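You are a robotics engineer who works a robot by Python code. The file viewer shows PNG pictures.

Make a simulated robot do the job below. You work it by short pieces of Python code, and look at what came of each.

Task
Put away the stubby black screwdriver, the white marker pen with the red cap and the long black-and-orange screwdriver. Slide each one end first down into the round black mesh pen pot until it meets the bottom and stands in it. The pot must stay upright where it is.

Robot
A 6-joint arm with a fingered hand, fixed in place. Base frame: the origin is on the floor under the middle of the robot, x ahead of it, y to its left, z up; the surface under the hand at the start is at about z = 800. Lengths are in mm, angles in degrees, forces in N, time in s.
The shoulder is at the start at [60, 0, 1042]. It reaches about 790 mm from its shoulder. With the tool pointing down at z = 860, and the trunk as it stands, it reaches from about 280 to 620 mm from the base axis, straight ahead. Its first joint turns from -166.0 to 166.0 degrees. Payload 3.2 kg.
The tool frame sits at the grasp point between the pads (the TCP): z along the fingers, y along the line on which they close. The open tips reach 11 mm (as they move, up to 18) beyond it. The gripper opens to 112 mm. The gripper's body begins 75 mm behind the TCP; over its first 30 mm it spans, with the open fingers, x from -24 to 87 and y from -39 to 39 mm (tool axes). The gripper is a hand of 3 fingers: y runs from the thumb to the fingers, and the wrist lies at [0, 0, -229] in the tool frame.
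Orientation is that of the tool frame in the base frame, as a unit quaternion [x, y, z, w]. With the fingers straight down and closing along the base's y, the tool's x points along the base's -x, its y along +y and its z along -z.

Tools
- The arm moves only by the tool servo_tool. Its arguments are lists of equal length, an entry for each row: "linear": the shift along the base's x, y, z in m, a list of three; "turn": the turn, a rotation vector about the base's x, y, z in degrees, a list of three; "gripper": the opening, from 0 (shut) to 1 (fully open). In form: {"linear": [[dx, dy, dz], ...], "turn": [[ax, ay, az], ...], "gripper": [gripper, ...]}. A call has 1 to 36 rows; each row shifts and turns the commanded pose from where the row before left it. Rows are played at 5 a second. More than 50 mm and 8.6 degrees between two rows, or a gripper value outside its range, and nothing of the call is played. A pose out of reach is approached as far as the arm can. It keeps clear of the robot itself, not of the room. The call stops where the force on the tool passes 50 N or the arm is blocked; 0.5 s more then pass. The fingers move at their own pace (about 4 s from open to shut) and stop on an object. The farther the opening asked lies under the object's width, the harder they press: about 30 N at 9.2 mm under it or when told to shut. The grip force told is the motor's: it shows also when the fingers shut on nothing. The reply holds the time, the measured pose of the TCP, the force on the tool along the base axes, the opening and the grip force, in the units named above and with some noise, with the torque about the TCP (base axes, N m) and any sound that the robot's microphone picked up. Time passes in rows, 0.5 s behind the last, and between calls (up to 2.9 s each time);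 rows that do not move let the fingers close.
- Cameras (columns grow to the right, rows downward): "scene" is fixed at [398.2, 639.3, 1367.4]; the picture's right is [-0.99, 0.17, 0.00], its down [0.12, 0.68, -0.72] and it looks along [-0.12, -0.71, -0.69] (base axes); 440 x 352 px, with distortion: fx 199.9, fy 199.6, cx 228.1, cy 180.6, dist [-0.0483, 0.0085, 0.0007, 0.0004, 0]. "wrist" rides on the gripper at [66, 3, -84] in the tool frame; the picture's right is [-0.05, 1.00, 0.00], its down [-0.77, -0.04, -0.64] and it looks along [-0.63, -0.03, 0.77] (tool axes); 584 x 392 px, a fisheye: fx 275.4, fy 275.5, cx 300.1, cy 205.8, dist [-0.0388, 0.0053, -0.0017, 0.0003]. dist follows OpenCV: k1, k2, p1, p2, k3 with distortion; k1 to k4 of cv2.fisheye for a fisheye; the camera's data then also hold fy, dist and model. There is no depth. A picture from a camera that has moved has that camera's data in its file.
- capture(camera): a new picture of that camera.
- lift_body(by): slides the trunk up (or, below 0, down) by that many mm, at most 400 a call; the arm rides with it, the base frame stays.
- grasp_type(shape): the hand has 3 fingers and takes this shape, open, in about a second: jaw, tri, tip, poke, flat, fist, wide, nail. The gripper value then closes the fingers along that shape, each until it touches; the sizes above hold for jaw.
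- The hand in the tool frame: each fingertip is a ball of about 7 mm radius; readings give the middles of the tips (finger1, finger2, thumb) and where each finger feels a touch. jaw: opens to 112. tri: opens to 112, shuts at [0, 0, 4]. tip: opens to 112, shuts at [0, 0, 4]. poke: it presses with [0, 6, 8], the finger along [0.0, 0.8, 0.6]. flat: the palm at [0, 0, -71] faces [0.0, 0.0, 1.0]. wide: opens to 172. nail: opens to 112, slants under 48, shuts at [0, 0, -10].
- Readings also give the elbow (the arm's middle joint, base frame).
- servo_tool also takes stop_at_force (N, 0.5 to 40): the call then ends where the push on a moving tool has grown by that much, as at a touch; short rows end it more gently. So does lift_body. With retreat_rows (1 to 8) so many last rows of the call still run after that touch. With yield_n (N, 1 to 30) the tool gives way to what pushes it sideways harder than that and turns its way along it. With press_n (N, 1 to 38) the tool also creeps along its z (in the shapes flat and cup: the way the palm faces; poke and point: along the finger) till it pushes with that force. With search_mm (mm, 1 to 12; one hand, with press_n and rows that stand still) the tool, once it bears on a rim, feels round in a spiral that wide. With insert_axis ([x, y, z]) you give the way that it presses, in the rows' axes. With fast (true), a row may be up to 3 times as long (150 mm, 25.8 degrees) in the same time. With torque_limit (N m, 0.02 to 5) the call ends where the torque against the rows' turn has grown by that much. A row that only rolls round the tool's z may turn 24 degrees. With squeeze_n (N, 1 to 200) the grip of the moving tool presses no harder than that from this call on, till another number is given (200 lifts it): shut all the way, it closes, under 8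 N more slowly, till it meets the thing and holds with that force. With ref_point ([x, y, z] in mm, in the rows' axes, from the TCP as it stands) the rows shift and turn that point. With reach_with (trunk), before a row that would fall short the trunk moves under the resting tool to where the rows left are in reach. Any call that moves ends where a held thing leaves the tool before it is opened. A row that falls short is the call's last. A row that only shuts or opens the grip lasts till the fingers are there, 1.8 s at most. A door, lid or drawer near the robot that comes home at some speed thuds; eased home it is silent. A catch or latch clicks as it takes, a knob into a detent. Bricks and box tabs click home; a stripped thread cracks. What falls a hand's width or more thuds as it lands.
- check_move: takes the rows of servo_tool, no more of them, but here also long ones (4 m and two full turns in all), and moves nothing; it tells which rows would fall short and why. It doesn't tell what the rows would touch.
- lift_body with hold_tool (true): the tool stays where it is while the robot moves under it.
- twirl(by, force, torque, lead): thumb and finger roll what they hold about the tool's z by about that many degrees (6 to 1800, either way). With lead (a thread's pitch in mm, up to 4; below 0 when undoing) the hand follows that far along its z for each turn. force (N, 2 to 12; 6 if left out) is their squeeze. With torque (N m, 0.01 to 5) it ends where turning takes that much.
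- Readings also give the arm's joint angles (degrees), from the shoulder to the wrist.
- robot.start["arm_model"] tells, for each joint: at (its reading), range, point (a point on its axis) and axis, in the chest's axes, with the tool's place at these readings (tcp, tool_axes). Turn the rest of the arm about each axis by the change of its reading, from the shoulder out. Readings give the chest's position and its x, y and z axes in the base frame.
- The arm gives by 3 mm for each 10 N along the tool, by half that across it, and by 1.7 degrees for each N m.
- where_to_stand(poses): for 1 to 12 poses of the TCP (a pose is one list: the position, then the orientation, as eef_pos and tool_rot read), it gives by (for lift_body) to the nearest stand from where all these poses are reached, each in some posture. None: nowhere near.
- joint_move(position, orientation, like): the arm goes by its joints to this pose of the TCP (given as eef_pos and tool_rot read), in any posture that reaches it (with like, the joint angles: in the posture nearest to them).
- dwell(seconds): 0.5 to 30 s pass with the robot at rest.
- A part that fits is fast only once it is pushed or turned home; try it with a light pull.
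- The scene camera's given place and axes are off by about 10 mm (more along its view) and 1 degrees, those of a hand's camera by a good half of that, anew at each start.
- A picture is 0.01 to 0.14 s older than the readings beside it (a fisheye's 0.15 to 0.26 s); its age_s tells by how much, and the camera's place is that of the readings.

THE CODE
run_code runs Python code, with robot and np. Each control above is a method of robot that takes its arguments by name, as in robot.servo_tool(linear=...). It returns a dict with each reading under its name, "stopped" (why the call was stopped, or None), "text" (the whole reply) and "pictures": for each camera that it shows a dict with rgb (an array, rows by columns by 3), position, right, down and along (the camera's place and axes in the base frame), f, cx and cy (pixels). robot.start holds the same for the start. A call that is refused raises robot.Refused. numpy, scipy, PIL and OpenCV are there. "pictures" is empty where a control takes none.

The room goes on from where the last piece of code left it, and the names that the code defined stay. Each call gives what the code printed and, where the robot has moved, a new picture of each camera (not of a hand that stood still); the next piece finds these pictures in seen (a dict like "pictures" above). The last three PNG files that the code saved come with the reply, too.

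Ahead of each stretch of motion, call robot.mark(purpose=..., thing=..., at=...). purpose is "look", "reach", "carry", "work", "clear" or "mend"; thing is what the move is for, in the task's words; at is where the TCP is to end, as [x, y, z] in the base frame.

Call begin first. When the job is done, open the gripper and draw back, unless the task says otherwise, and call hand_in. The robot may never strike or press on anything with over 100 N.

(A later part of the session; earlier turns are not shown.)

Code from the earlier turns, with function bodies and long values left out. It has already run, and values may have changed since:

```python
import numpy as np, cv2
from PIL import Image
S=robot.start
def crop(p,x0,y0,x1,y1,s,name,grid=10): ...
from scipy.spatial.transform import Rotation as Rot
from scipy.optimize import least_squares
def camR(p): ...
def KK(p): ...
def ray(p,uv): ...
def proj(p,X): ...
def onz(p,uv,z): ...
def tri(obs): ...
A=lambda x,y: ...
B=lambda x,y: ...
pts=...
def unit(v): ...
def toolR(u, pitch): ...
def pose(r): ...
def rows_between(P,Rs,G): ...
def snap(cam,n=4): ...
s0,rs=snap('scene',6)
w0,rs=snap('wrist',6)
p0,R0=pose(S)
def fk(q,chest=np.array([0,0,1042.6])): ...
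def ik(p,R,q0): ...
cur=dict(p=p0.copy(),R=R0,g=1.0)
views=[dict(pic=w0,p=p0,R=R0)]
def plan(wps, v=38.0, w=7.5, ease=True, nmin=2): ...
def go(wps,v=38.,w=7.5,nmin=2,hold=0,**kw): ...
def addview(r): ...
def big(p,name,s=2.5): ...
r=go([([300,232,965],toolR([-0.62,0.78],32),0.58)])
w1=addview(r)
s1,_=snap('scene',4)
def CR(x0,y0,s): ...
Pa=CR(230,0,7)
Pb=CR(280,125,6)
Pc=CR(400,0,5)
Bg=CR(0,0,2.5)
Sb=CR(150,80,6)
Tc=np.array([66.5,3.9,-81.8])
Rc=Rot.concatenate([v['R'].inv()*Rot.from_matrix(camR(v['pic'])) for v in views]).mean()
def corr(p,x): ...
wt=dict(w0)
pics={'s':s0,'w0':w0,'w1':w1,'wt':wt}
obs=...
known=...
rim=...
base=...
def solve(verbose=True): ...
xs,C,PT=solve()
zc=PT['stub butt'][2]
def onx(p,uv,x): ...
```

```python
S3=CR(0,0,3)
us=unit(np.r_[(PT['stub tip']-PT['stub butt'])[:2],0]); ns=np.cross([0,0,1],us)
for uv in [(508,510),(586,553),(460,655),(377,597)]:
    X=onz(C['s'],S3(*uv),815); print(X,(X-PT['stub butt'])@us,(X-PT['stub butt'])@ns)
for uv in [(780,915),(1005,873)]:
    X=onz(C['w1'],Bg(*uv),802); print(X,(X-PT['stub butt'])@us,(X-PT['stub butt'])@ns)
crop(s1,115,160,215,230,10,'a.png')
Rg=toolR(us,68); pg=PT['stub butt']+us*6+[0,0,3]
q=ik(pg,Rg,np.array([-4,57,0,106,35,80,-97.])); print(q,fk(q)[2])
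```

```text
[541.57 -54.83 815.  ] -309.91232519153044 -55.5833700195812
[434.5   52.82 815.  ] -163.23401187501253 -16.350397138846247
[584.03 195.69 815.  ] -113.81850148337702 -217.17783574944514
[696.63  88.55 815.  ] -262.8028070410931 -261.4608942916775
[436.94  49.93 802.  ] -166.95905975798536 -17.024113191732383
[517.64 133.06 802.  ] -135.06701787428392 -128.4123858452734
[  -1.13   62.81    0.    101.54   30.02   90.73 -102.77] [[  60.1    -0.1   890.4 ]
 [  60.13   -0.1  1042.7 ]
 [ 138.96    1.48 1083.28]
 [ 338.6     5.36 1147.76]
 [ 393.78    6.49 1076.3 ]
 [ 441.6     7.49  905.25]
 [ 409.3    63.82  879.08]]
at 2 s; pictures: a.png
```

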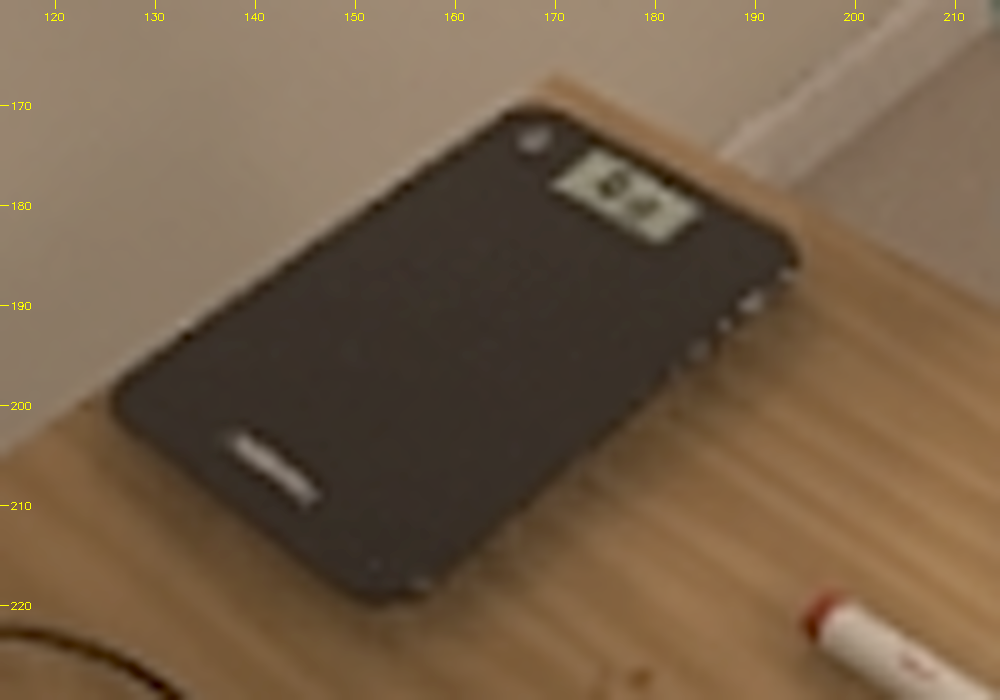

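```python
robot.mark(purpose='reach',thing='stubby black screwdriver',at=pg.round().tolist())
pre=pg-us*22+[0,0,34]
r=go([(pre,Rg,0.48)],v=30,w=6.5,hold=1)
w2=addview(r); big(w2,'a.png'); s2,_=snap('scene',4); crop(s2,150,120,300,260,7,'b.png')
def toolpose(w):
    R=Rot.from_matrix(camR(w))*Rc.inv(); return w['position']-R.apply(Tc),R
print(pre,toolpose(w2)[0],(toolpose(w2)[1]*Rg.inv()).as_rotvec(degrees=True))
```

```text
8 rows; time: 4.5
eef_pos: [347.2, 171.1, 853.1]
tool_rot: [0.415, 0.718, 0.28, -0.484]
contact_force: [1.1, 1.1, 0.9]
wrist_torque: [-0.01, -0.03, 0.02]
gripper_width: 53.9
gripper_force: 0.1
shape: jaw
fingertips: [[9.9, 34.5, 3.9], [-9.8, 34.7, 4.1], [0.5, -34.9, 3.4]]
joint angles: [1.8, 57.8, 0.0, 101.5, 24.5, 95.5, -101.0]
elbow: [327.4, -10.3, 1172.5]
joints allow a turn about the tool's z of: [270.0, -70.0]
trunk travel left (down, up): [-525.0, 65.0]
chest position: [0.1, -0.3, 1042.6]
chest axes: [[1.0, 0.0, 0.0], [0.0, 1.0, 0.0], [0.0, 0.0, 1.0]]
[346.99 172.35 853.65] [346.23 169.13 852.03] [-0.03  0.1   0.08]
at 5 s; pictures: scene, wrist, a.png, b.png
```

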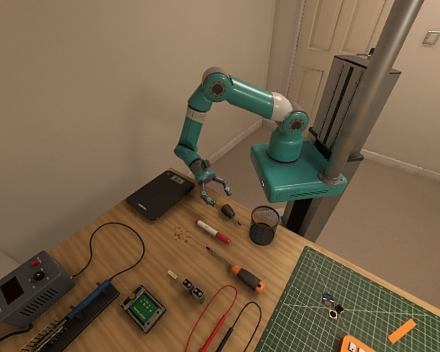

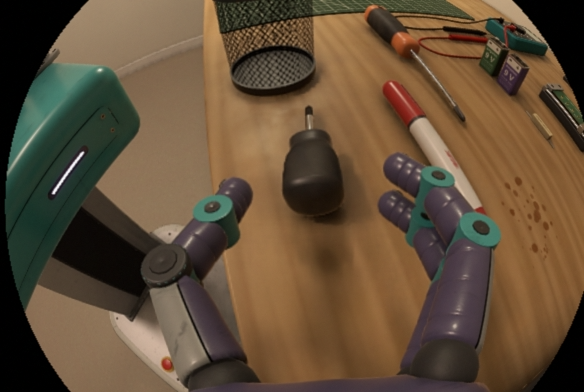

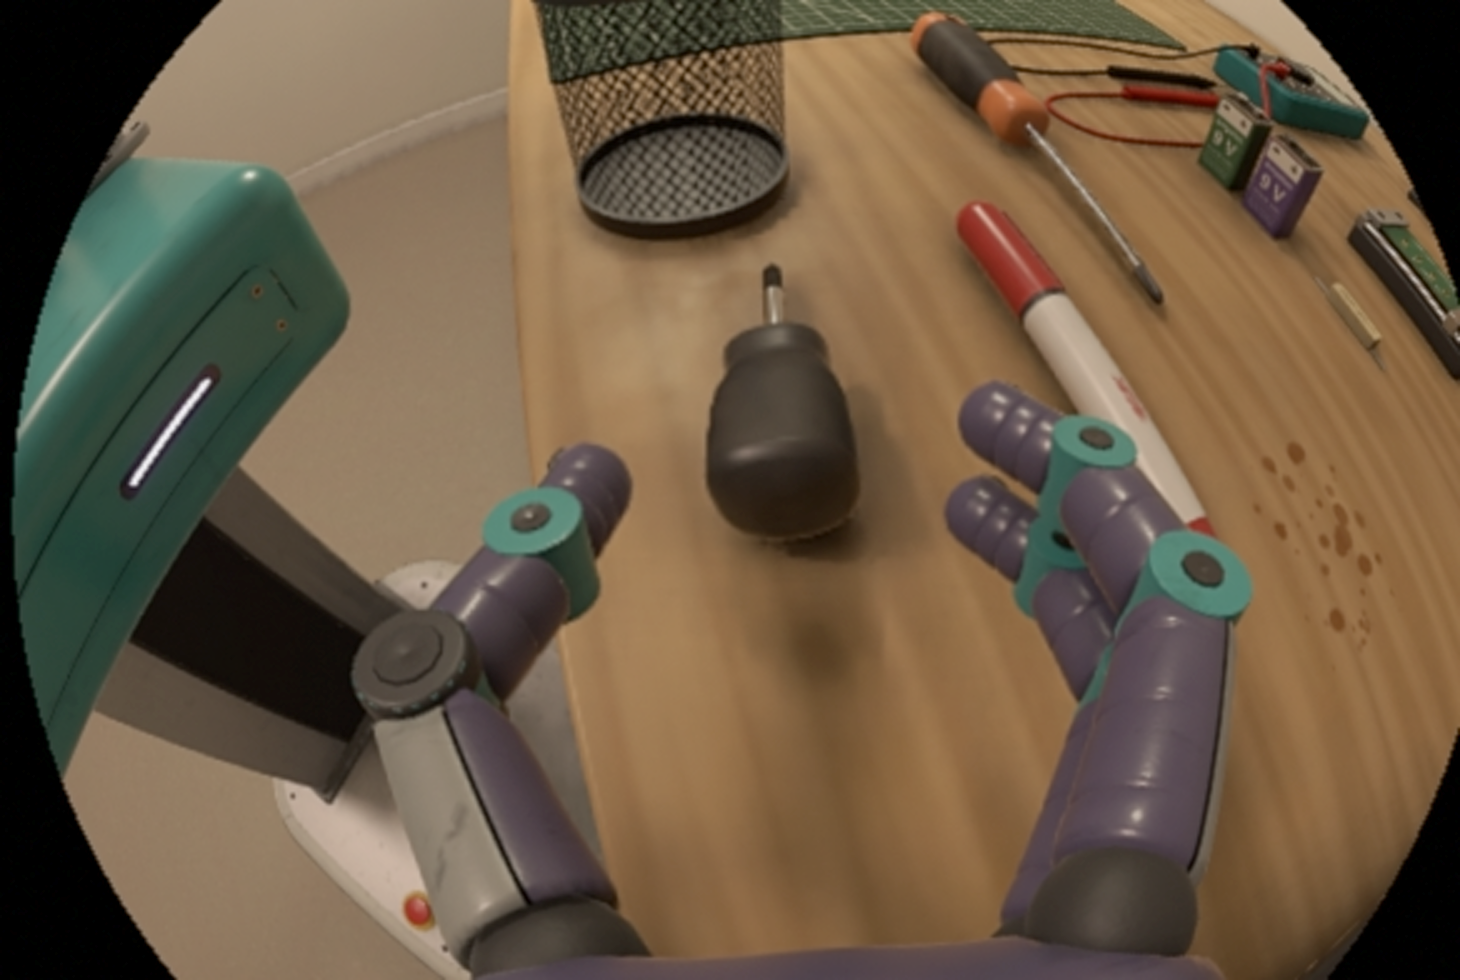

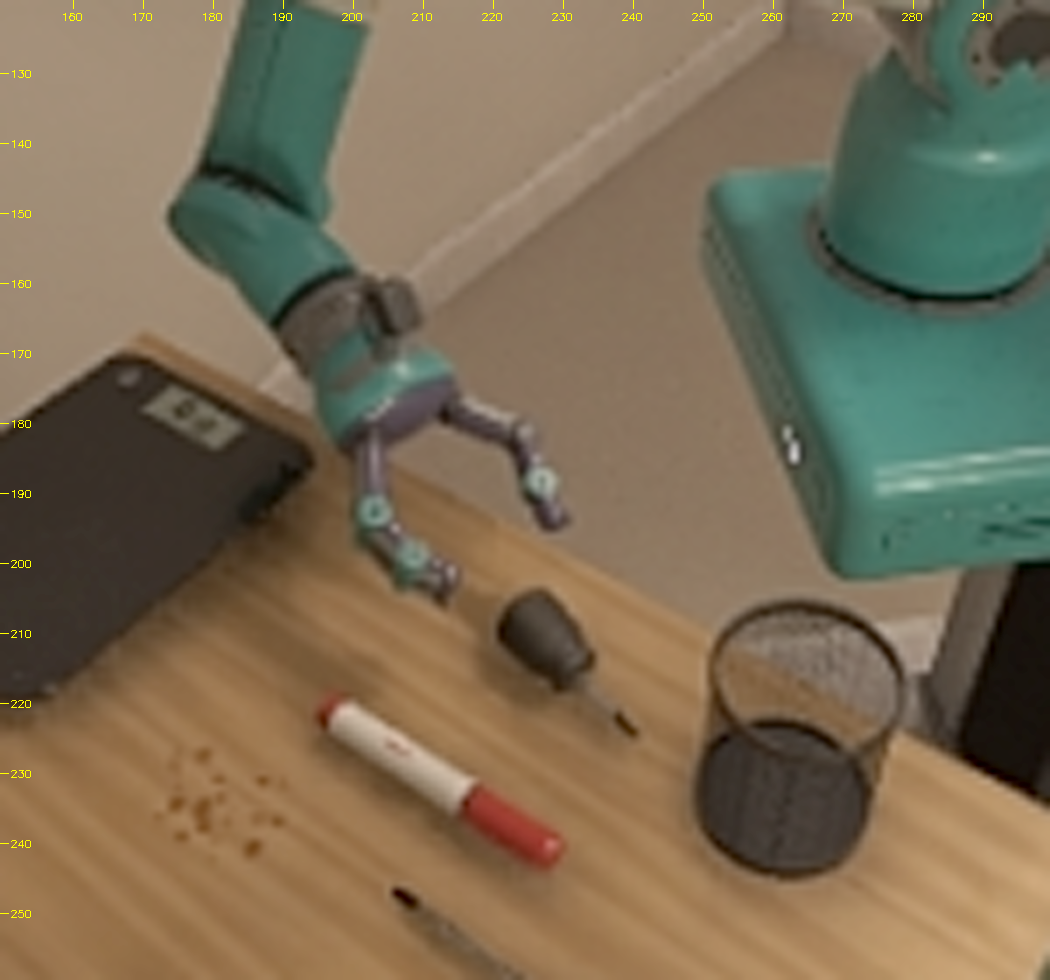

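```python
crop(w2,215,30,365,230,5,'a.png'); crop(w2,350,0,530,130,6,'b.png'); crop(w2,370,140,570,280,5,'c.png')
```

```text
at 5 s; pictures: a.png, b.png, c.png
```

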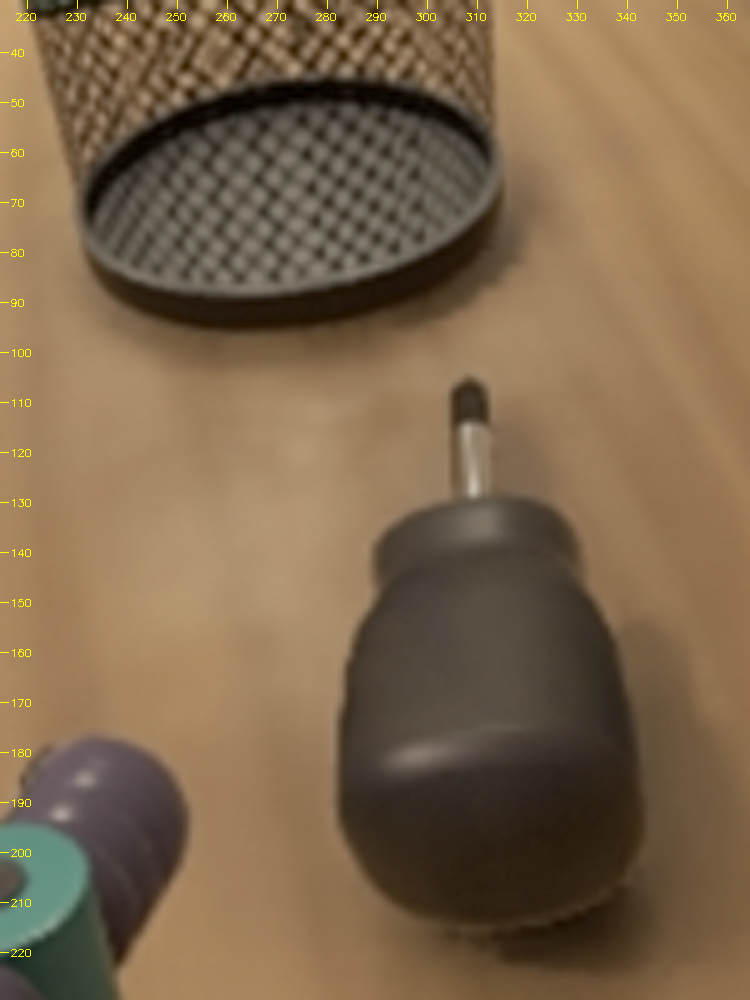

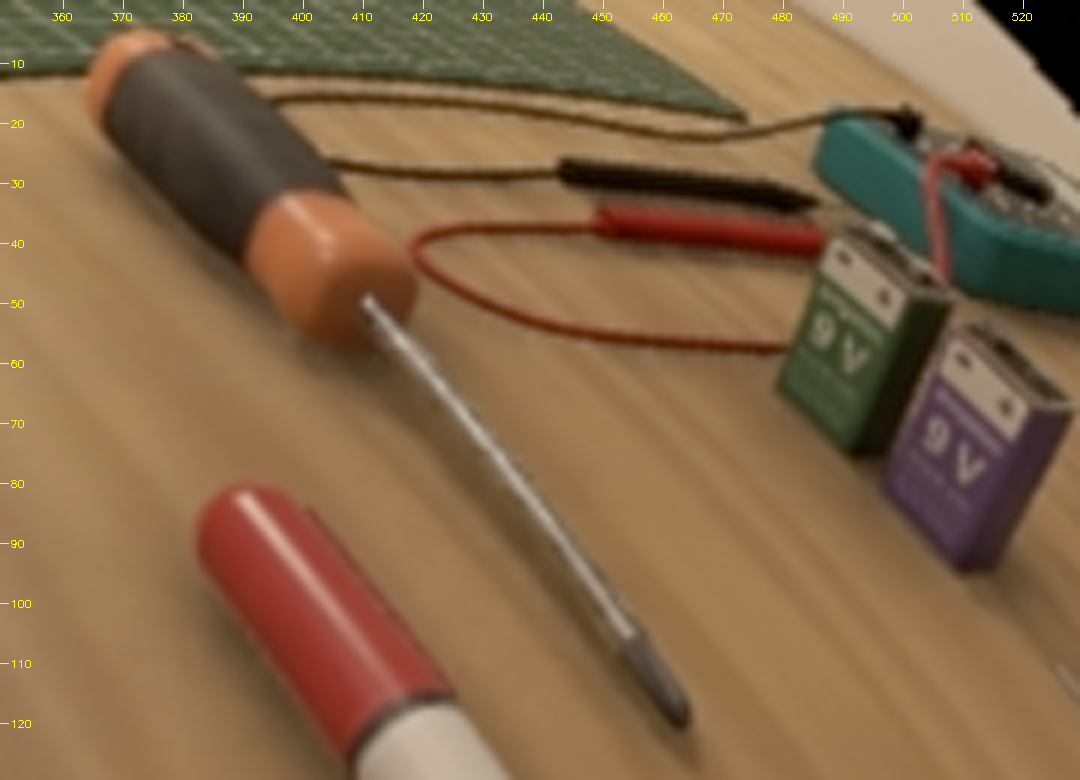

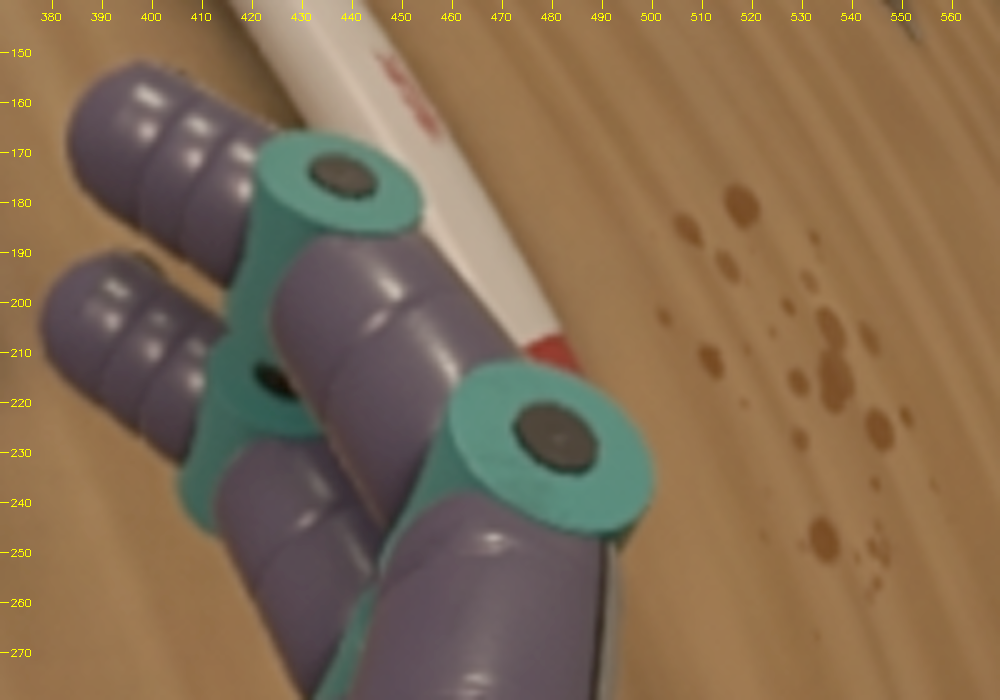

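```python
Qa=CR(215,30,5);Qb=CR(350,0,6);Qc=CR(370,140,5);S7=CR(150,120,7)
pics['w2']=w2
obs['stub tip'].append(('w2',Qa(469,378)));obs['stub blk'].append(('w2',Qa(470,430)))
obs['long tip'].append(('w2',Qb(686,728)));obs['long blk'].append(('w2',Qb(632,643)))
obs['long neck']=[('w1',Pc(199,422)),('w2',Qb(368,303)),('s',A(418,652))]
obs['stain1']=[('s',A(49,451)),('w0',B(421,688)),('w2',Qc(742,205))]
obs['stain2']=[('s',S7(203,812)),('w0',B(372,722)),('w2',Qc(835,372))]
obs['stain3']=[('s',S7(203,755)),('w0',B(304,722)),('w2',Qc(824,540))]
obs['batt+']=[('w1',Pc(643,688)),('w2',Qb(1008,406))]
obs['batt2+']=[('w1',Pc(619,540)),('w2',Qb(884,297))]
obs['probe']=[('w1',Pc(458,176)),('w2',Qb(558,172))]
obs['probe2']=[('w1',Pc(458,260)),('w2',Qb(596,220))]
def tipw(i,j): return views[i]['p']+views[i]['R'].apply(views[i]['tips'][j])
views[0]['tips']=np.array(S['fingertips'])
known=known[5:]+[('w2',Qc(152,143),tipw(2,0),1.5),('w2',Qc(112,323),tipw(2,1),1.5),('w2',Qa(105,820),tipw(2,2),1.5),
('w0',Bg(1144,421),tipw(0,0),3),('w0',Bg(443,490),tipw(0,2),3),('s',S7(446,577),tipw(2,0),.6),('s',S7(556,515),tipw(2,2),.6)]
base+=[('w2',Qa(*a)) for a in [(320,74),(250,296),(78,215),(503,165),(410,260),(150,118)]]
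xs,C,PT=solve()
for c,uv,X,sg in known: print(c,proj(C[c],X)[0]-uv)
for n,uv,x in [('f dip',Qc(343,176),18),('f pip',Qc(556,437),19),('t dip',Bg(529,516),9),('t pip',Bg(404,652),11)]:
    v=views[2]; o=v['R'].inv().apply(C['w2']['position']-v['p']); d=v['R'].inv().apply(ray(C['w2'],uv)); print(n,o+d*(x-o[0])/d[0])
X,e=tri([(C['w2'],Qa(491,795)),(C['w1'],Pb(228,655))]);print('widest',X,e)
print(np.linalg.norm(onz(C['w2'],Qa(337,785),X[2])-onz(C['w2'],Qa(644,805),X[2])))
```

```text
wrist [-6.13  2.05 -6.07 -0.11 -0.13 -0.71] [0.61 0.61 1.   0.13 0.13 0.26]
scene [ 1.54 -2.35 -1.04  0.69 -0.24 -0.58]
pot [232.24 306.98 895.11  39.06 807.68  41.46] [0.51 0.56 0.78 0.22 0.68 0.48]
rms 0.9355140880327394 3.7449147363282975
stub tip [292.17 265.87 806.86] [1.27 1.01 1.19]
stub butt [339.24 188.54 819.34] [1.19 1.27 3.1 ]
mark end [437.96 227.47 811.61] [1.72 1.15 2.43]
mark join [375.87 288.23 811.55] [1.75 1.67 2.61]
mark cap [341.8  324.14 811.07] [1.23 1.05 1.97]
long tip [412.91 326.13 804.5 ] [1.19 1.3  1.17]
long j1 [328.76 419.65 815.46] [1.3  1.15 1.66]
long butt [276.54 477.26 814.92] [1.57 1.36 2.23]
hole [287.82 469.95 831.38] [1.36 1.32 1.73]
stub blk [299.52 253.24 808.62] [1.18 0.97 0.98]
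long blk [402.9  336.76 808.03] [1.33 1.08 1.05]
long neck [345.02 401.87 814.39] [1.36 1.26 1.2 ]
stain1 [475.46 294.41 800.32] [1.34 1.36 1.27]
stain2 [498.56 270.93 800.77] [1.52 1.33 1.35]
stain3 [498.86 239.57 800.29] [1.55 1.24 1.45]
batt+ [463.5  429.79 841.74] [1.87 2.18 1.51]
batt2+ [438.34 453.63 841.99] [2.1  2.63 1.63]
probe [368.71 537.39 808.28] [2.51 4.32 2.36]
probe2 [379.79 509.78 808.81] [2.16 3.54 2.17]
s [ 0.13 -0.91]
s [-0.17 -0.05]
s [-0.58  0.18]
s [-0.62 -0.01]
w2 [0.98 0.12]
w2 [1.78 0.82]
w2 [-0.2  -2.39]
w0 [-4.43  4.67]
w0 [-0.28  3.07]
s [ 0.13 -0.87]
s [-0.31 -0.35]
f dip [ 18.    42.71 -13.05]
f pip [ 19.    45.78 -41.24]
t dip [  9.   -38.37 -16.6 ]
t pip [ 11.   -47.35 -43.78]
widest [334.3  194.24 815.67] [1.856214725621825, 1.8562147256218118]
35.27777958104233
at 5 s; pictures: none, as the robot has not moved
```

```python
Tc=np.array([66.4,3.6,-84.1])
def tipw(i,j):
    p,R=toolpose(views[i]['pic']); return p+R.apply(views[i]['tips'][j])
known=[('s',Sb(494,680),tipw(1,0),1.),('s',Sb(590,590),tipw(1,2),1.),('s',S3(1109,590),tipw(0,0),1.),('s',S3(1083,593),tipw(0,1),1.),('w2',Qc(152,143),tipw(2,0),1.5),('w2',Qc(112,323),tipw(2,1),1.5),('w2',Qa(105,820),tipw(2,2),1.5),
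('w0',Bg(1144,421),tipw(0,0),3),('w0',Bg(443,490),tipw(0,2),3),('s',S7(446,577),tipw(2,0),.6),('s',S7(556,515),tipw(2,2),.6)]
xs,C,PT=solve()
for k in obs: print(k,[(c,(proj(C[c],PT[k])[0]-uv).round(1).tolist()) for c,uv in obs[k]])
X,e=tri([(C['w2'],Qa(491,785)),(C['w1'],Pb(228,665)),(C['s'],A(361,184))]);print('widest',X,e)
def overlay(cam,a,b,prof,box,s,name):
    x0,y0,x1,y1=box
    im=cv2.resize(cam['rgb'][y0:y1,x0:x1],None,fx=s,fy=s,interpolation=cv2.INTER_CUBIC); im=np.ascontiguousarray((255*(im/255.)**0.7).astype(np.uint8))
    d=unit(b-a); e1=unit(np.cross(d,[0.1,0.3,1])); e2=np.cross(d,e1); th=np.linspace(0,2*np.pi,40)
    for t,rr in prof:
        uv=proj(cam,a+d*t+rr*(np.outer(np.cos(th),e1)+np.outer(np.sin(th),e2)))
        cv2.polylines(im,[((uv-[x0,y0]+.5)*s).astype(np.int32)],True,(0,255,0),1)
    Image.fromarray(im).save(name)
ds=unit(PT['stub tip']-X); butt=X-ds*7; Ls=np.linalg.norm(PT['stub tip']-butt); print(butt,ds,Ls)
sprof=[(0,11),(7,17),(28,16),(40,12),(47,13),(Ls-14,3),(Ls,0.5)]
overlay(C['w2'],butt,PT['stub tip'],sprof,(260,90,370,230),6,'a.png');overlay(C['w1'],butt,PT['stub tip'],sprof,(280,135,360,255),7,'b.png');overlay(C['s'],butt,PT['stub tip'],sprof,(210,195,255,235),16,'c.png')
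```

```text
wrist [-7.52  1.92 -3.85  0.01 -0.06 -0.53] [0.6  0.59 0.94 0.12 0.12 0.25]
scene [ 1.44  0.13  2.81  0.84 -0.13 -0.56]
pot [231.75 306.38 894.06  38.88 807.44  41.17] [0.52 0.53 0.78 0.22 0.69 0.47]
rms 0.8896048418126249 3.799746607527581
stub tip [291.21 265.54 806.42] [1.22 0.98 1.15]
stub butt [337.79 188.35 818.41] [1.18 1.29 3.16]
mark end [436.25 226.83 810.46] [1.69 1.15 2.41]
mark join [374.45 287.66 810.73] [1.73 1.65 2.59]
mark cap [340.78 323.37 810.21] [1.23 1.04 1.98]
long tip [411.34 325.36 803.76] [1.16 1.29 1.17]
long j1 [328.04 418.56 814.76] [1.27 1.11 1.64]
long butt [276.13 476.05 814.5 ] [1.55 1.31 2.2 ]
hole [287.41 468.75 830.74] [1.34 1.26 1.7 ]
stub blk [298.46 252.95 808.15] [1.14 0.96 0.97]
long blk [401.54 335.84 807.37] [1.31 1.08 1.05]
long neck [344.15 400.82 813.79] [1.34 1.26 1.2 ]
stain1 [473.46 293.67 799.43] [1.3  1.36 1.28]
stain2 [496.38 270.26 799.79] [1.47 1.33 1.34]
stain3 [496.58 239.05 799.28] [1.5  1.26 1.45]
batt+ [462.11 428.01 841.06] [1.88 2.2  1.51]
batt2+ [437.22 451.86 841.35] [2.16 2.67 1.62]
probe [368.21 535.7  807.91] [2.52 4.34 2.34]
probe2 [379.13 508.08 808.43] [2.18 3.56 2.15]
stub tip [('s', [0.1, 0.2]), ('w0', [-0.2, -1.2]), ('w1', [-1.5, 0.5]), ('w2', [2.3, -0.5])]
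stub butt [('s', [0.1, 0.4]), ('w0', [2.1, 0.6]), ('w1', [-0.7, 0.3])]
mark end [('s', [0.1, 0.0]), ('w0', [0.5, 0.0]), ('w1', [-0.1, 0.2])]
mark join [('s', [-0.1, -0.2]), ('w0', [0.2, -0.2])]
mark cap [('s', [-0.6, 0.0]), ('w0', [-1.2, -0.3]), ('w1', [0.2, -0.5])]
long tip [('s', [0.3, -0.1]), ('w0', [0.0, -0.7]), ('w2', [0.5, 0.0])]
long j1 [('s', [0.2, 0.1]), ('w0', [0.1, 0.4]), ('w1', [-0.2, 0.2])]
long butt [('s', [0.1, 0.1]), ('w0', [-0.2, 0.1])]
hole [('s', [0.1, 0.3]), ('w0', [-0.2, 0.9]), ('w1', [-0.4, -0.0])]
stub blk [('s', [-0.0, -0.1]), ('w0', [-0.3, -0.5]), ('w1', [-1.9, -0.1]), ('w2', [2.7, -0.1])]
long blk [('s', [0.5, 0.0]), ('w0', [-0.1, 0.0]), ('w1', [-0.6, -0.3]), ('w2', [2.3, 0.1])]
long neck [('w1', [-0.6, -0.3]), ('w2', [3.0, 0.1]), ('s', [0.2, -0.1])]
stain1 [('s', [-0.1, 0.1]), ('w0', [-0.3, -0.1]), ('w2', [-0.0, -0.1])]
stain2 [('s', [-0.3, -0.1]), ('w0', [-0.1, -0.1]), ('w2', [-0.1, -0.1])]
stain3 [('s', [-0.1, 0.0]), ('w0', [-0.3, -0.3]), ('w2', [0.0, -0.1])]
batt+ [('w1', [-0.4, -0.2]), ('w2', [0.5, -0.1])]
batt2+ [('w1', [-0.8, -0.2]), ('w2', [1.1, -0.1])]
probe [('w1', [-1.0, -0.2]), ('w2', [1.7, -0.2])]
probe2 [('w1', [-0.8, -0.2]), ('w2', [1.2, -0.1])]
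widest [333.49 193.56 818.13] [2.074274639793868, 1.5590763058330495, 0.5565528335453398]
[337.   187.58 819.1 ] [-0.5   0.85 -0.14] 91.30013387945779
at 5 s; pictures: a.png, b.png, c.png
```

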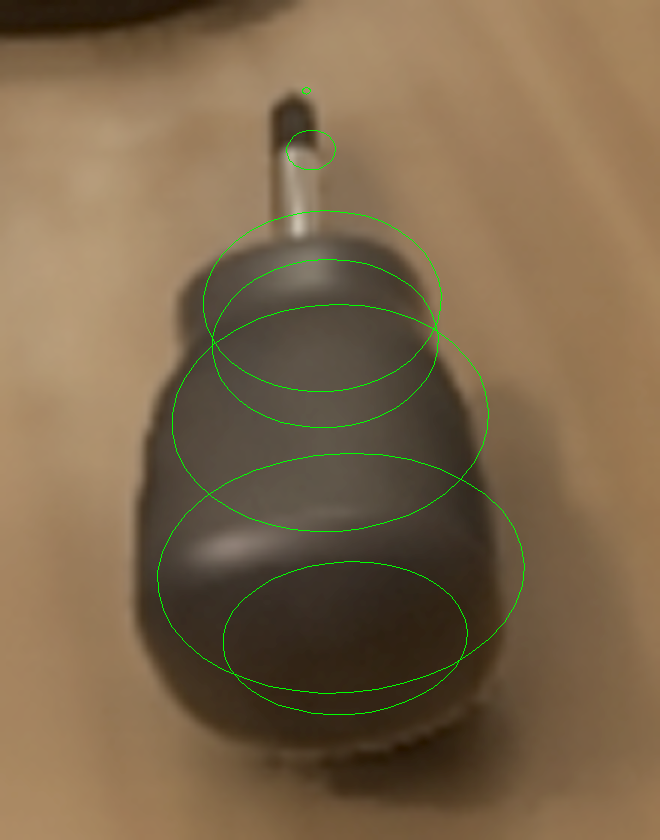

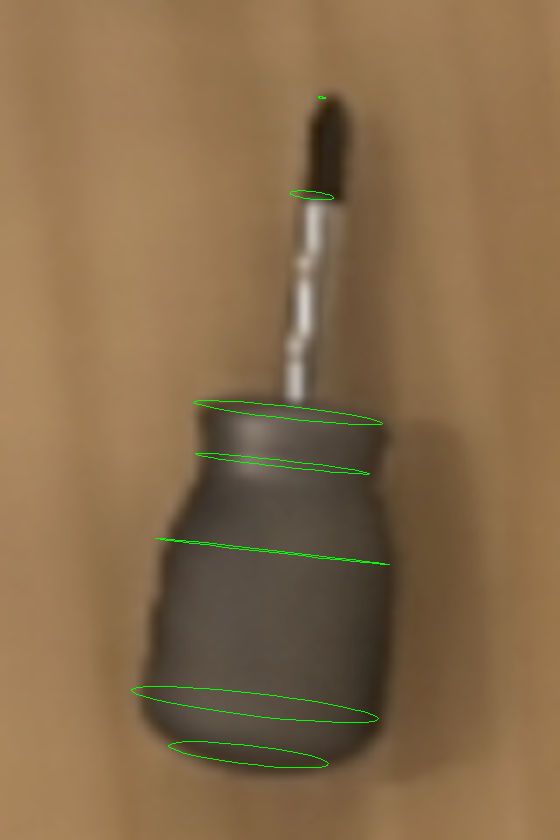

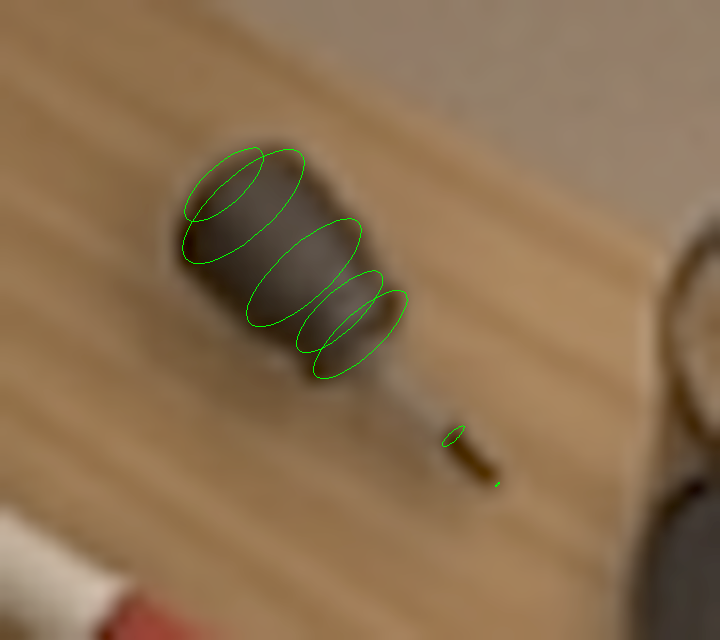

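```python
ws=seen['wrist']; print(ws['position'],w2['position'],ws['along'],w2['along'],ws['age_s'])
g=lambda p,b:cv2.cvtColor(p['rgb'][b[1]:b[3],b[0]:b[2]],cv2.COLOR_RGB2GRAY).astype(np.float32)
for b in [(260,90,370,230),(350,0,530,130)]: print(cv2.phaseCorrelate(g(w2,b),g(ws,b),cv2.createHanningWindow((b[2]-b[0],b[3]-b[1]),cv2.CV_32F)))
vsig={'w0':(1.,.2),'w1':(3.,.6),'w2':(.7,.15)}
def solve(verbose=True):
    keys=list(obs); vk=list(vsig); n0=18+6*len(vk)
    X0=np.array([tri([(pics[c],uv) for c,uv in obs[k]])[0] for k in keys])
    def cams(x):
        C={'s':corr(pics['s'],x[6:12])}
        for i,k in enumerate(vk): C[k]=corr(pics[k],x[:6]+x[18+6*i:24+6*i]); C[k+'h']=corr(pics[k],x[:6])
        return C
    def f(x):
        C=cams(x); res=[x[:3]/4,x[3:6]/.4,x[6:9]/np.array([6,6,10]),x[9:12]/.7]
        for i,k in enumerate(vk): res+=[x[18+6*i:21+6*i]/vsig[k][0],x[21+6*i:24+6*i]/vsig[k][1]]
        cx,cy,zt,rt,zb,rb=x[12:18]
        for c,uv in rim: res.append([(np.linalg.norm(onz(C[c],uv,zt)[:2]-[cx,cy])-rt)/(1.2 if c=='s' else .7)])
        for c,uv in base: res.append([(np.linalg.norm(onz(C[c],uv,zb)[:2]-[cx,cy])-rb)/(3 if c=='s' else 2)])
        for c,uv,X,sg in known: res.append((proj(C[c if c=='s' else c+'h'],X)[0]-uv)/sg)
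        for k,X in zip(keys,x[n0:].reshape(-1,3)):
            for c,uv in obs[k]: res.append((proj(C[c],X)[0]-uv)/(.4 if c=='s' else .7))
        return np.concatenate(res)
    sol=least_squares(f,np.r_[np.zeros(12),233,307,894,39,805,41,np.zeros(6*len(vk)),X0.ravel()],loss='soft_l1')
    x=sol.x; sd=np.sqrt(np.diag(np.linalg.inv(sol.jac.T@sol.jac)))
    out=dict(zip(keys,x[n0:].reshape(-1,3)))
    if verbose:
        print('wrist',x[:6],sd[:6]);print('scene',x[6:12]);print('pot',x[12:18],sd[12:18]);print(x[18:n0].reshape(-1,6));print('rms',np.sqrt(np.mean(sol.fun**2)),np.abs(sol.fun).max())
        for i,k in enumerate(keys): print(k,out[k],sd[n0+3*i:n0+3+3*i])
    return x,cams(x),out
xs,C,PT=solve()
X,e=tri([(C['w2'],Qa(491,792)),(C['w1'],Pb(228,665)),(C['s'],A(361,184))]);print('widest',X,e)
ds=unit(PT['stub tip']-X); butt=X-ds*8; Ls=np.linalg.norm(PT['stub tip']-butt); print(butt,ds,Ls)
sprof=[(0,11),(8,17),(28,16),(40,12),(47,13),(Ls-14,3),(Ls,0.5)]
overlay(C['w2'],butt,PT['stub tip'],sprof,(260,90,370,230),6,'a.png');overlay(C['w1'],butt,PT['stub tip'],sprof,(280,135,360,255),7,'b.png')
```

```text
[375.2 127.  944.3] [375.2 127.  944.3] [-0.26  0.4  -0.88] [-0.26  0.4  -0.88] 0.187
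((0.013480477493587273, -0.014254496659120264), 0.9373121669998875)
((0.015347475258863597, 0.5112017369110191), 0.9688066614410024)
wrist [-7.26  1.8  -3.2  -0.04 -0.08  0.1 ] [0.75 0.59 1.1  0.21 0.24 0.26]
scene [ 1.71 -2.45  3.55  0.69 -0.1  -0.21]
pot [231.37 305.6  893.89  38.82 806.79  41.12] [0.84 0.92 1.08 0.26 1.38 0.56]
[[-0.31  0.07  0.17  0.03 -0.13 -0.06]
 [-1.99 -0.38 -0.71 -0.21 -0.12 -0.19]
 [ 0.44  0.06  0.11 -0.01  0.09  0.07]]
rms 0.4805731281630478 2.3244684783551457
stub tip [291.63 264.72 806.32] [1.01 1.08 1.38]
stub butt [336.73 185.85 816.86] [1.39 1.52 2.86]
mark end [436.2  223.78 808.69] [1.7  1.35 2.34]
mark join [374.56 285.81 809.89] [1.6  1.63 2.43]
mark cap [340.46 321.42 809.27] [1.31 1.25 2.05]
long tip [412.83 323.28 803.27] [1.24 1.32 1.47]
long j1 [328.53 416.89 813.97] [1.31 1.24 1.71]
long butt [277.34 475.22 815.06] [1.5  1.37 2.18]
hole [288.14 467.32 830.04] [1.33 1.34 1.7 ]
stub blk [298.64 252.17 808.01] [0.97 1.03 1.29]
long blk [402.11 333.66 806.28] [1.25 1.21 1.43]
long neck [344.81 399.18 812.22] [1.26 1.32 1.51]
stain1 [474.21 291.09 798.99] [1.46 1.38 1.61]
stain2 [496.72 267.61 799.39] [1.59 1.39 1.69]
stain3 [496.53 236.6  799.11] [1.57 1.33 1.73]
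batt+ [464.91 427.25 838.33] [2.02 2.55 2.06]
batt2+ [440.07 451.87 838.31] [1.92 2.74 2.12]
probe [370.93 536.89 804.36] [1.95 4.28 2.88]
probe2 [381.93 508.97 805.03] [1.85 3.67 2.68]
widest [333.33 192.2  817.76] [0.38975583471992725, 0.19311151680463287, 0.41050748121494063]
[337.28 185.33 818.85] [-0.49  0.86 -0.14] 92.42931433134571
at 5 s; pictures: a.png, b.png
```

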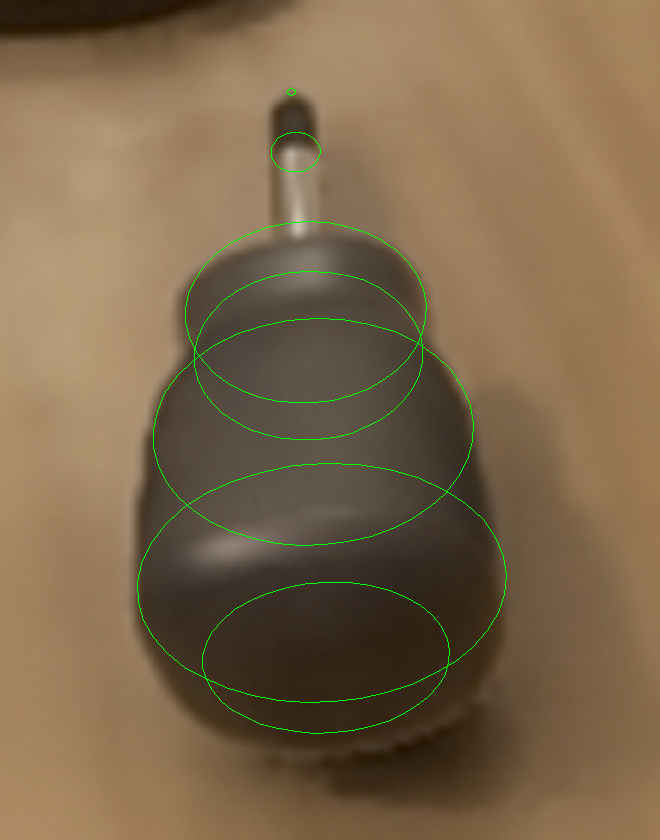

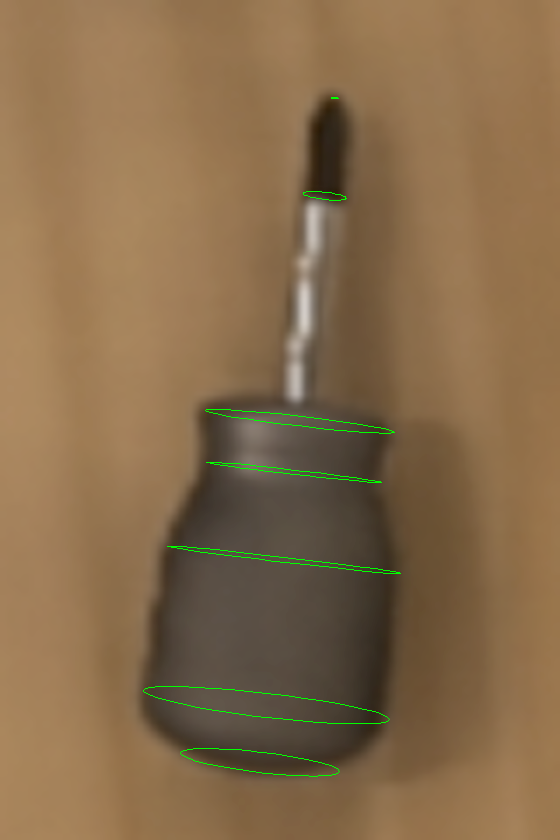

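```python
cur['p']=pose(r)[0]
tc=butt+ds*14; tc[2]=818.5
pg=tc-Rg.apply([0,0,4]); print(pg)
robot.mark(purpose='reach',thing='stubby black screwdriver',at=pg.round().tolist())
r=go([(pg,Rg,0.43)],v=12,stop_at_force=6)
def grip(g,n=2,**kw):
    r=robot.servo_tool(linear=[[0,0,0]]*n,turn=[[0,0,0]]*n,gripper=[g]*n,**kw); cur['g']=g; print(r['text']); return r
if not r['stopped']:
    r=grip(0,2,squeeze_n=16)
w3=addview(r); big(w3,'a.png'); s3,_=snap('scene',4); crop(s3,190,170,290,250,10,'b.png')
```

```text
[332.21 194.14 820.  ]
4 rows; time: 6.7
eef_pos: [331.7, 193.6, 820.7]
tool_rot: [0.415, 0.719, 0.279, -0.484]
contact_force: [0.2, 0.4, -0.6]
wrist_torque: [0.01, 0.03, 0.02]
gripper_width: 48.5
gripper_force: 0.1
shape: jaw
fingertips: [[10.3, 30.6, 4.2], [-10.1, 30.7, 4.2], [-0.1, -32.4, 2.8]]
joint angles: [-1.6, 62.1, 0.0, 103.0, 30.8, 90.0, -103.1]
elbow: [339.1, 8.9, 1152.2]
joints allow a turn about the tool's z of: [270.0, -70.0]
trunk travel left (down, up): [-525.0, 65.0]
chest position: [0.1, -0.2, 1042.6]
chest axes: [[1.0, 0.0, 0.0], [0.0, 1.0, -0.0001], [0.0, 0.0001, 1.0]]
time: 8.6
eef_pos: [331.7, 193.6, 820.8]
tool_rot: [0.416, 0.718, 0.28, -0.483]
contact_force: [0.4, -0.1, -0.3]
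mean force: [0.09, 0.1, 0.2]
wrist_torque: [0.0, 0.03, 0.02]
gripper_width: 31.0
gripper_force: 12.9
shape: jaw
fingertips: [[10.1, 20.5, 3.9], [-9.4, 22.6, 3.5], [0.1, -21.4, 3.5]]
touch: [[7.2, 17.5, 5.9], [-7.4, 18.7, 4.6], [0.1, -17.2, 3.0]]
joint angles: [-1.6, 62.1, 0.0, 103.0, 30.8, 90.0, -103.0]
elbow: [339.1, 8.9, 1152.2]
joints allow a turn about the tool's z of: [270.0, -70.0]
trunk travel left (down, up): [-525.0, 65.0]
chest position: [0.1, -0.2, 1042.6]
chest axes: [[1.0, 0.0, 0.0], [0.0, 1.0, -0.0001], [0.0, 0.0001, 1.0]]
at 9 s; pictures: scene, wrist, a.png, b.png
```

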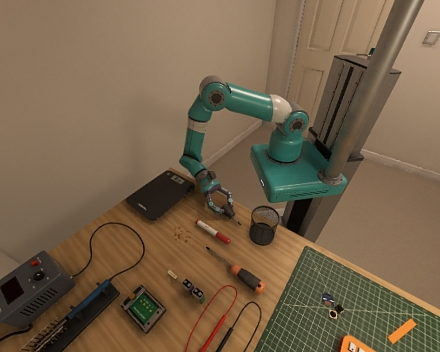

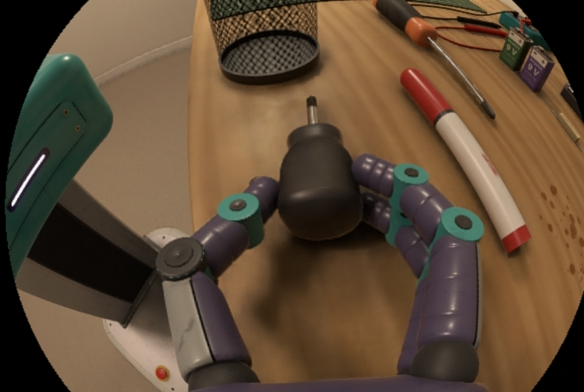

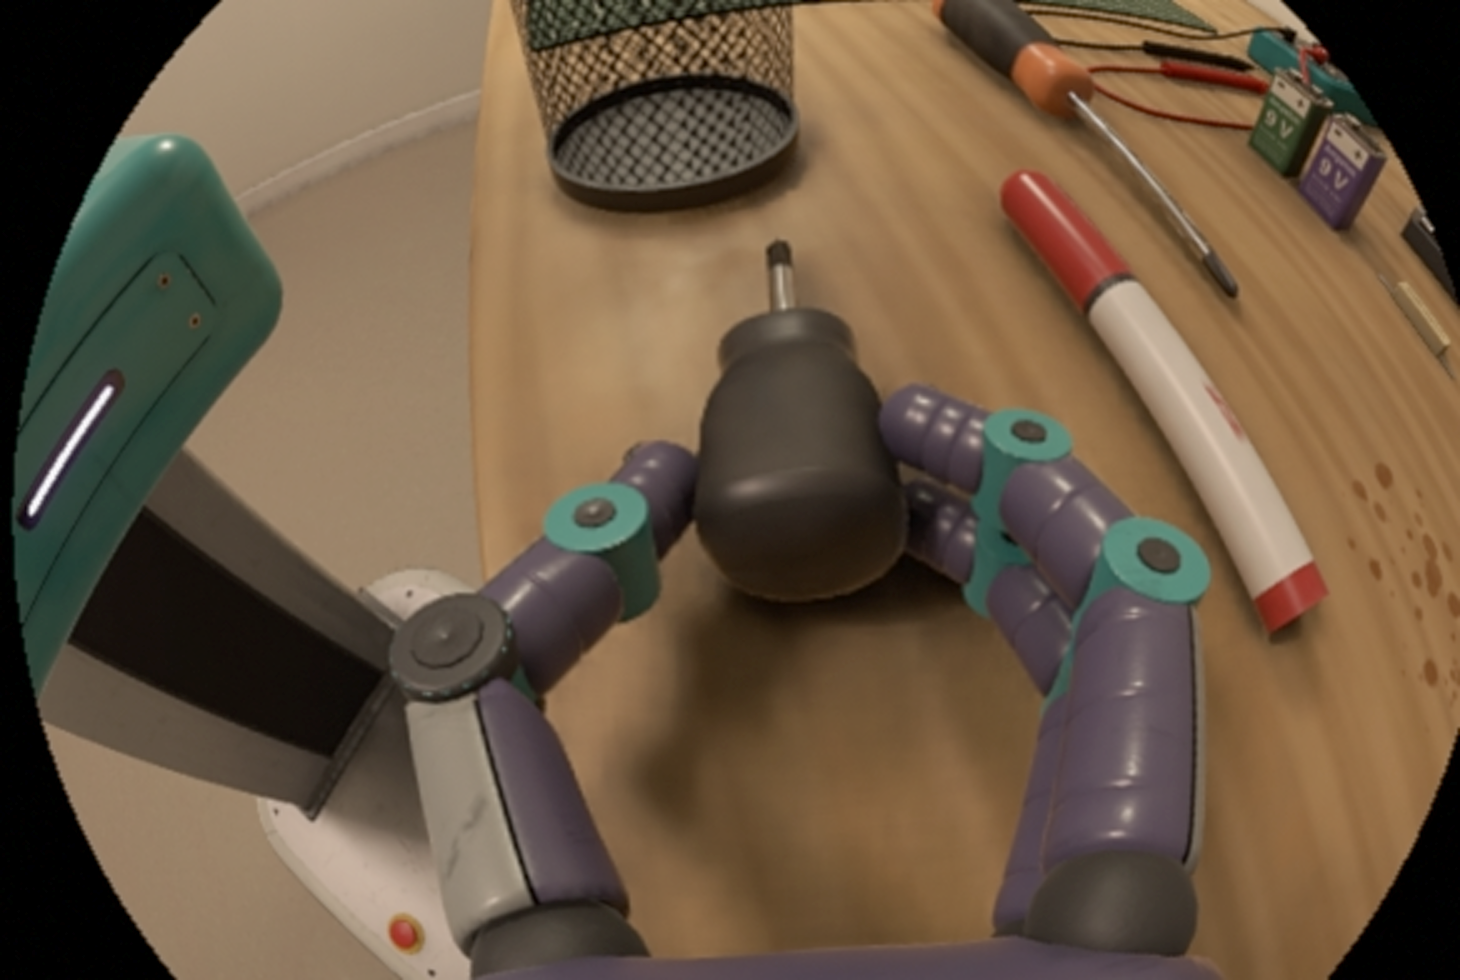

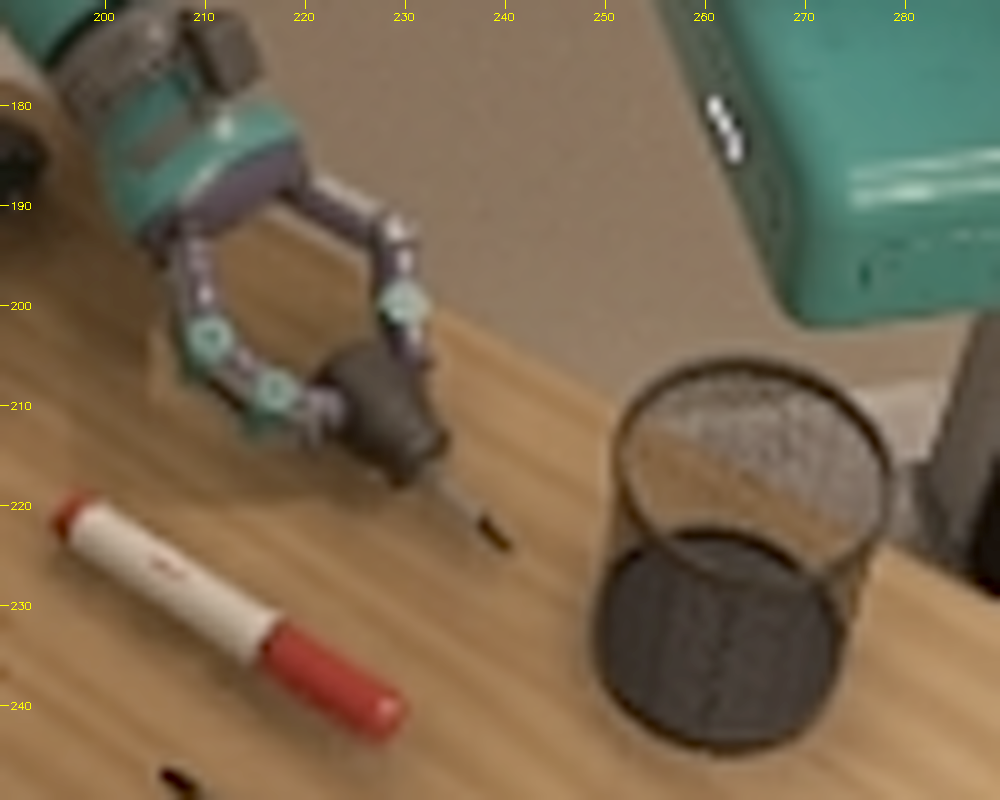

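```python
p3,R3=pose(r)
def intool(cam,p,R,uv,x):
    o=R.inv().apply(cam['position']-p); d=R.inv().apply(ray(cam,uv)); return o+d*(x-o[0])/d[0]
c3=corr(w3,xs[:6]); print(R3.inv().apply(w3['position']-p3))
for n,uv,x in [('f dip',Bg(1028,431),18),('f pip',Bg(1158,553),19),('t dip',Bg(595,512),9),('t pip',Bg(447,636),11)]: print(n,intool(c3,p3,R3,uv,x))
tipT=R3.inv().apply(PT['stub tip']-p3); buttT=R3.inv().apply(butt-p3); print(tipT,buttT,proj(c3,PT['stub tip']),Bg(779,239))
um=unit(np.r_[(PT['mark cap']-PT['mark end'])[:2],0]); ul=unit(np.r_[(PT['long butt']-PT['long tip'])[:2],0])
pot=np.r_[xs[12:14],0]; ZR=895.
def align(R,axT,target=[0,0,-1]):
    a=unit(R.apply(axT)); t=unit(target); c=np.cross(a,t)
    return Rot.from_rotvec(unit(c)*np.arctan2(np.linalg.norm(c),a@t))*R
Rp=align(toolR(um,-14),tipT-buttT)
ph=pot+[0,0,ZR+14]-Rp.apply(tipT); print(ph,Rp.as_matrix())
cur['p']=p3
wps=[(p3+[0,0,30],toolR(us,65),0),(p3*0.62+ph*0.38+[0,0,52],toolR(us+um,26),0),(ph,Rp,0)]
rows,Pp,Rr=plan(wps,v=30,w=7)
for a,b in zip(Pp,Rr):
    t=a+b.apply(tipT); print(t,round(np.linalg.norm((t-pot)[:2]),1))
```

```text
[ 65.85   3.76 -83.35]
f dip [ 18.    32.07 -11.32]
f pip [ 19.    39.83 -37.9 ]
t dip [  9.   -28.08 -14.45]
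t pip [ 11.   -41.92 -39.07]
[17.34  0.59 81.07] [-5.55  0.73 -8.48] [[310.92  95.59]] (311.1, 95.1)
[228.56 307.45 991.84] [[-0.68  0.71  0.17]
 [ 0.69  0.7  -0.18]
 [-0.25  0.   -0.97]]
[291.54 264.71 806.51] 72.8
[291.68 264.46 816.82] 73.0
[291.93 263.74 833.3 ] 73.6
[289.6  263.06 844.24] 72.1
[284.57 265.19 852.69] 66.8
[277.96 268.98 859.39] 59.3
[270.84 273.27 865.05] 51.0
[264.28 276.94 870.38] 43.6
[259.41 279.83 876.01] 38.1
[254.66 283.45 882.07] 32.1
[249.53 287.77 888.46] 25.5
[244.01 292.82 895.1 ] 18.0
[238.07 298.64 901.88] 9.7
[233.66 303.18 906.63] 3.3
[231.37 305.6  909.  ] 0.0
at 9 s; pictures: none, as the robot has not moved
```

```python
t0=p3+R3.apply(tipT)
def at(tip,R,ptT): return np.array(tip,float)-R.apply(ptT)
Ra=toolR(us,62);Rb=toolR(us+um,20);Rd=toolR(um,-4)
wps=[(at(t0+[0,0,35],Ra,tipT),Ra,0),(at([278,274,912],Rb,tipT),Rb,0),(at([245,296,922],Rd,tipT),Rd,0),(ph,Rp,0)]
rows,Pp,Rr=plan(wps,v=32,w=7)
ok=True
for a,b in zip(Pp,Rr):
    t=a+b.apply(tipT); d=np.linalg.norm((t-pot)[:2]); print(a,t,round(d,1)); ok&= not(25<d<55 and t[2]<908)
if ok:
    robot.mark(purpose='carry',thing='stubby black screwdriver',at=(ph-[0,0,103]).round().tolist())
    r=go(wps,v=32,w=7,hold=2)
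    w4=addview(r); big(w4,'a.png'); s4,_=snap('scene',4); crop(s4,220,130,340,255,8,'b.png')
```

```text
[331.7 193.6 820.8] [291.54 264.71 806.51] 72.8
[331.61 193.8  833.26] [291.67 264.54 816.69] 73.0
[331.08 194.81 856.69] [291.66 264.63 835.6 ] 72.9
[329.68 197.44 883.33] [290.79 264.25 853.36] 72.4
[326.97 202.45 908.31] [289.13 264.86 868.99] 70.7
[323.04 209.4  931.35] [286.97 266.51 883.27] 68.0
[318.01 217.81 951.64] [284.41 268.79 895.55] 64.6
[312.03 227.19 968.39] [281.56 271.31 905.15] 60.8
[305.22 237.05 980.79] [278.48 273.68 911.39] 56.9
[295.38 248.46 989.96] [273.12 277.55 915.59] 50.3
[280.29 262.84 997.94] [263.15 284.22 919.69] 38.3
[ 263.07  278.18 1003.07] [251.59 291.75 922.09] 24.5
[ 246.54  292.63 1002.9 ] [241.6  298.56 920.36] 12.4
[234.66 302.51 996.25] [234.88 303.26 913.35] 4.2
[228.56 307.45 991.84] [231.37 305.6  909.  ] 0.0
16 rows; time: 12.2
eef_pos: [229.1, 307.7, 992.4]
tool_rot: [0.384, 0.915, -0.045, 0.114]
contact_force: [-0.1, -1.0, -0.3]
mean force: [0.2, 0.08, -0.9]
wrist_torque: [0.03, 0.03, -0.01]
gripper_width: 29.9
gripper_force: 16.0
shape: jaw
fingertips: [[10.1, 20.5, 3.9], [-10.9, 21.5, 4.0], [-0.4, -20.6, 3.2]]
touch: [[6.7, 17.2, 4.4], [-8.5, 19.1, 4.3], [1.4, -16.7, 3.7]]
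joint angles: [-69.6, 18.4, 0.0, 100.8, -36.5, 79.4, 8.7]
elbow: [103.8, 118.3, 1312.0]
joints allow a turn about the tool's z of: [160.0, -180.0]
trunk travel left (down, up): [-525.0, 65.0]
chest position: [0.0, -0.1, 1042.6]
chest axes: [[1.0, 0.0, 0.0], [0.0, 1.0, -0.0002], [0.0, 0.0002, 1.0]]
at 12 s; pictures: scene, wrist, a.png, b.png
```

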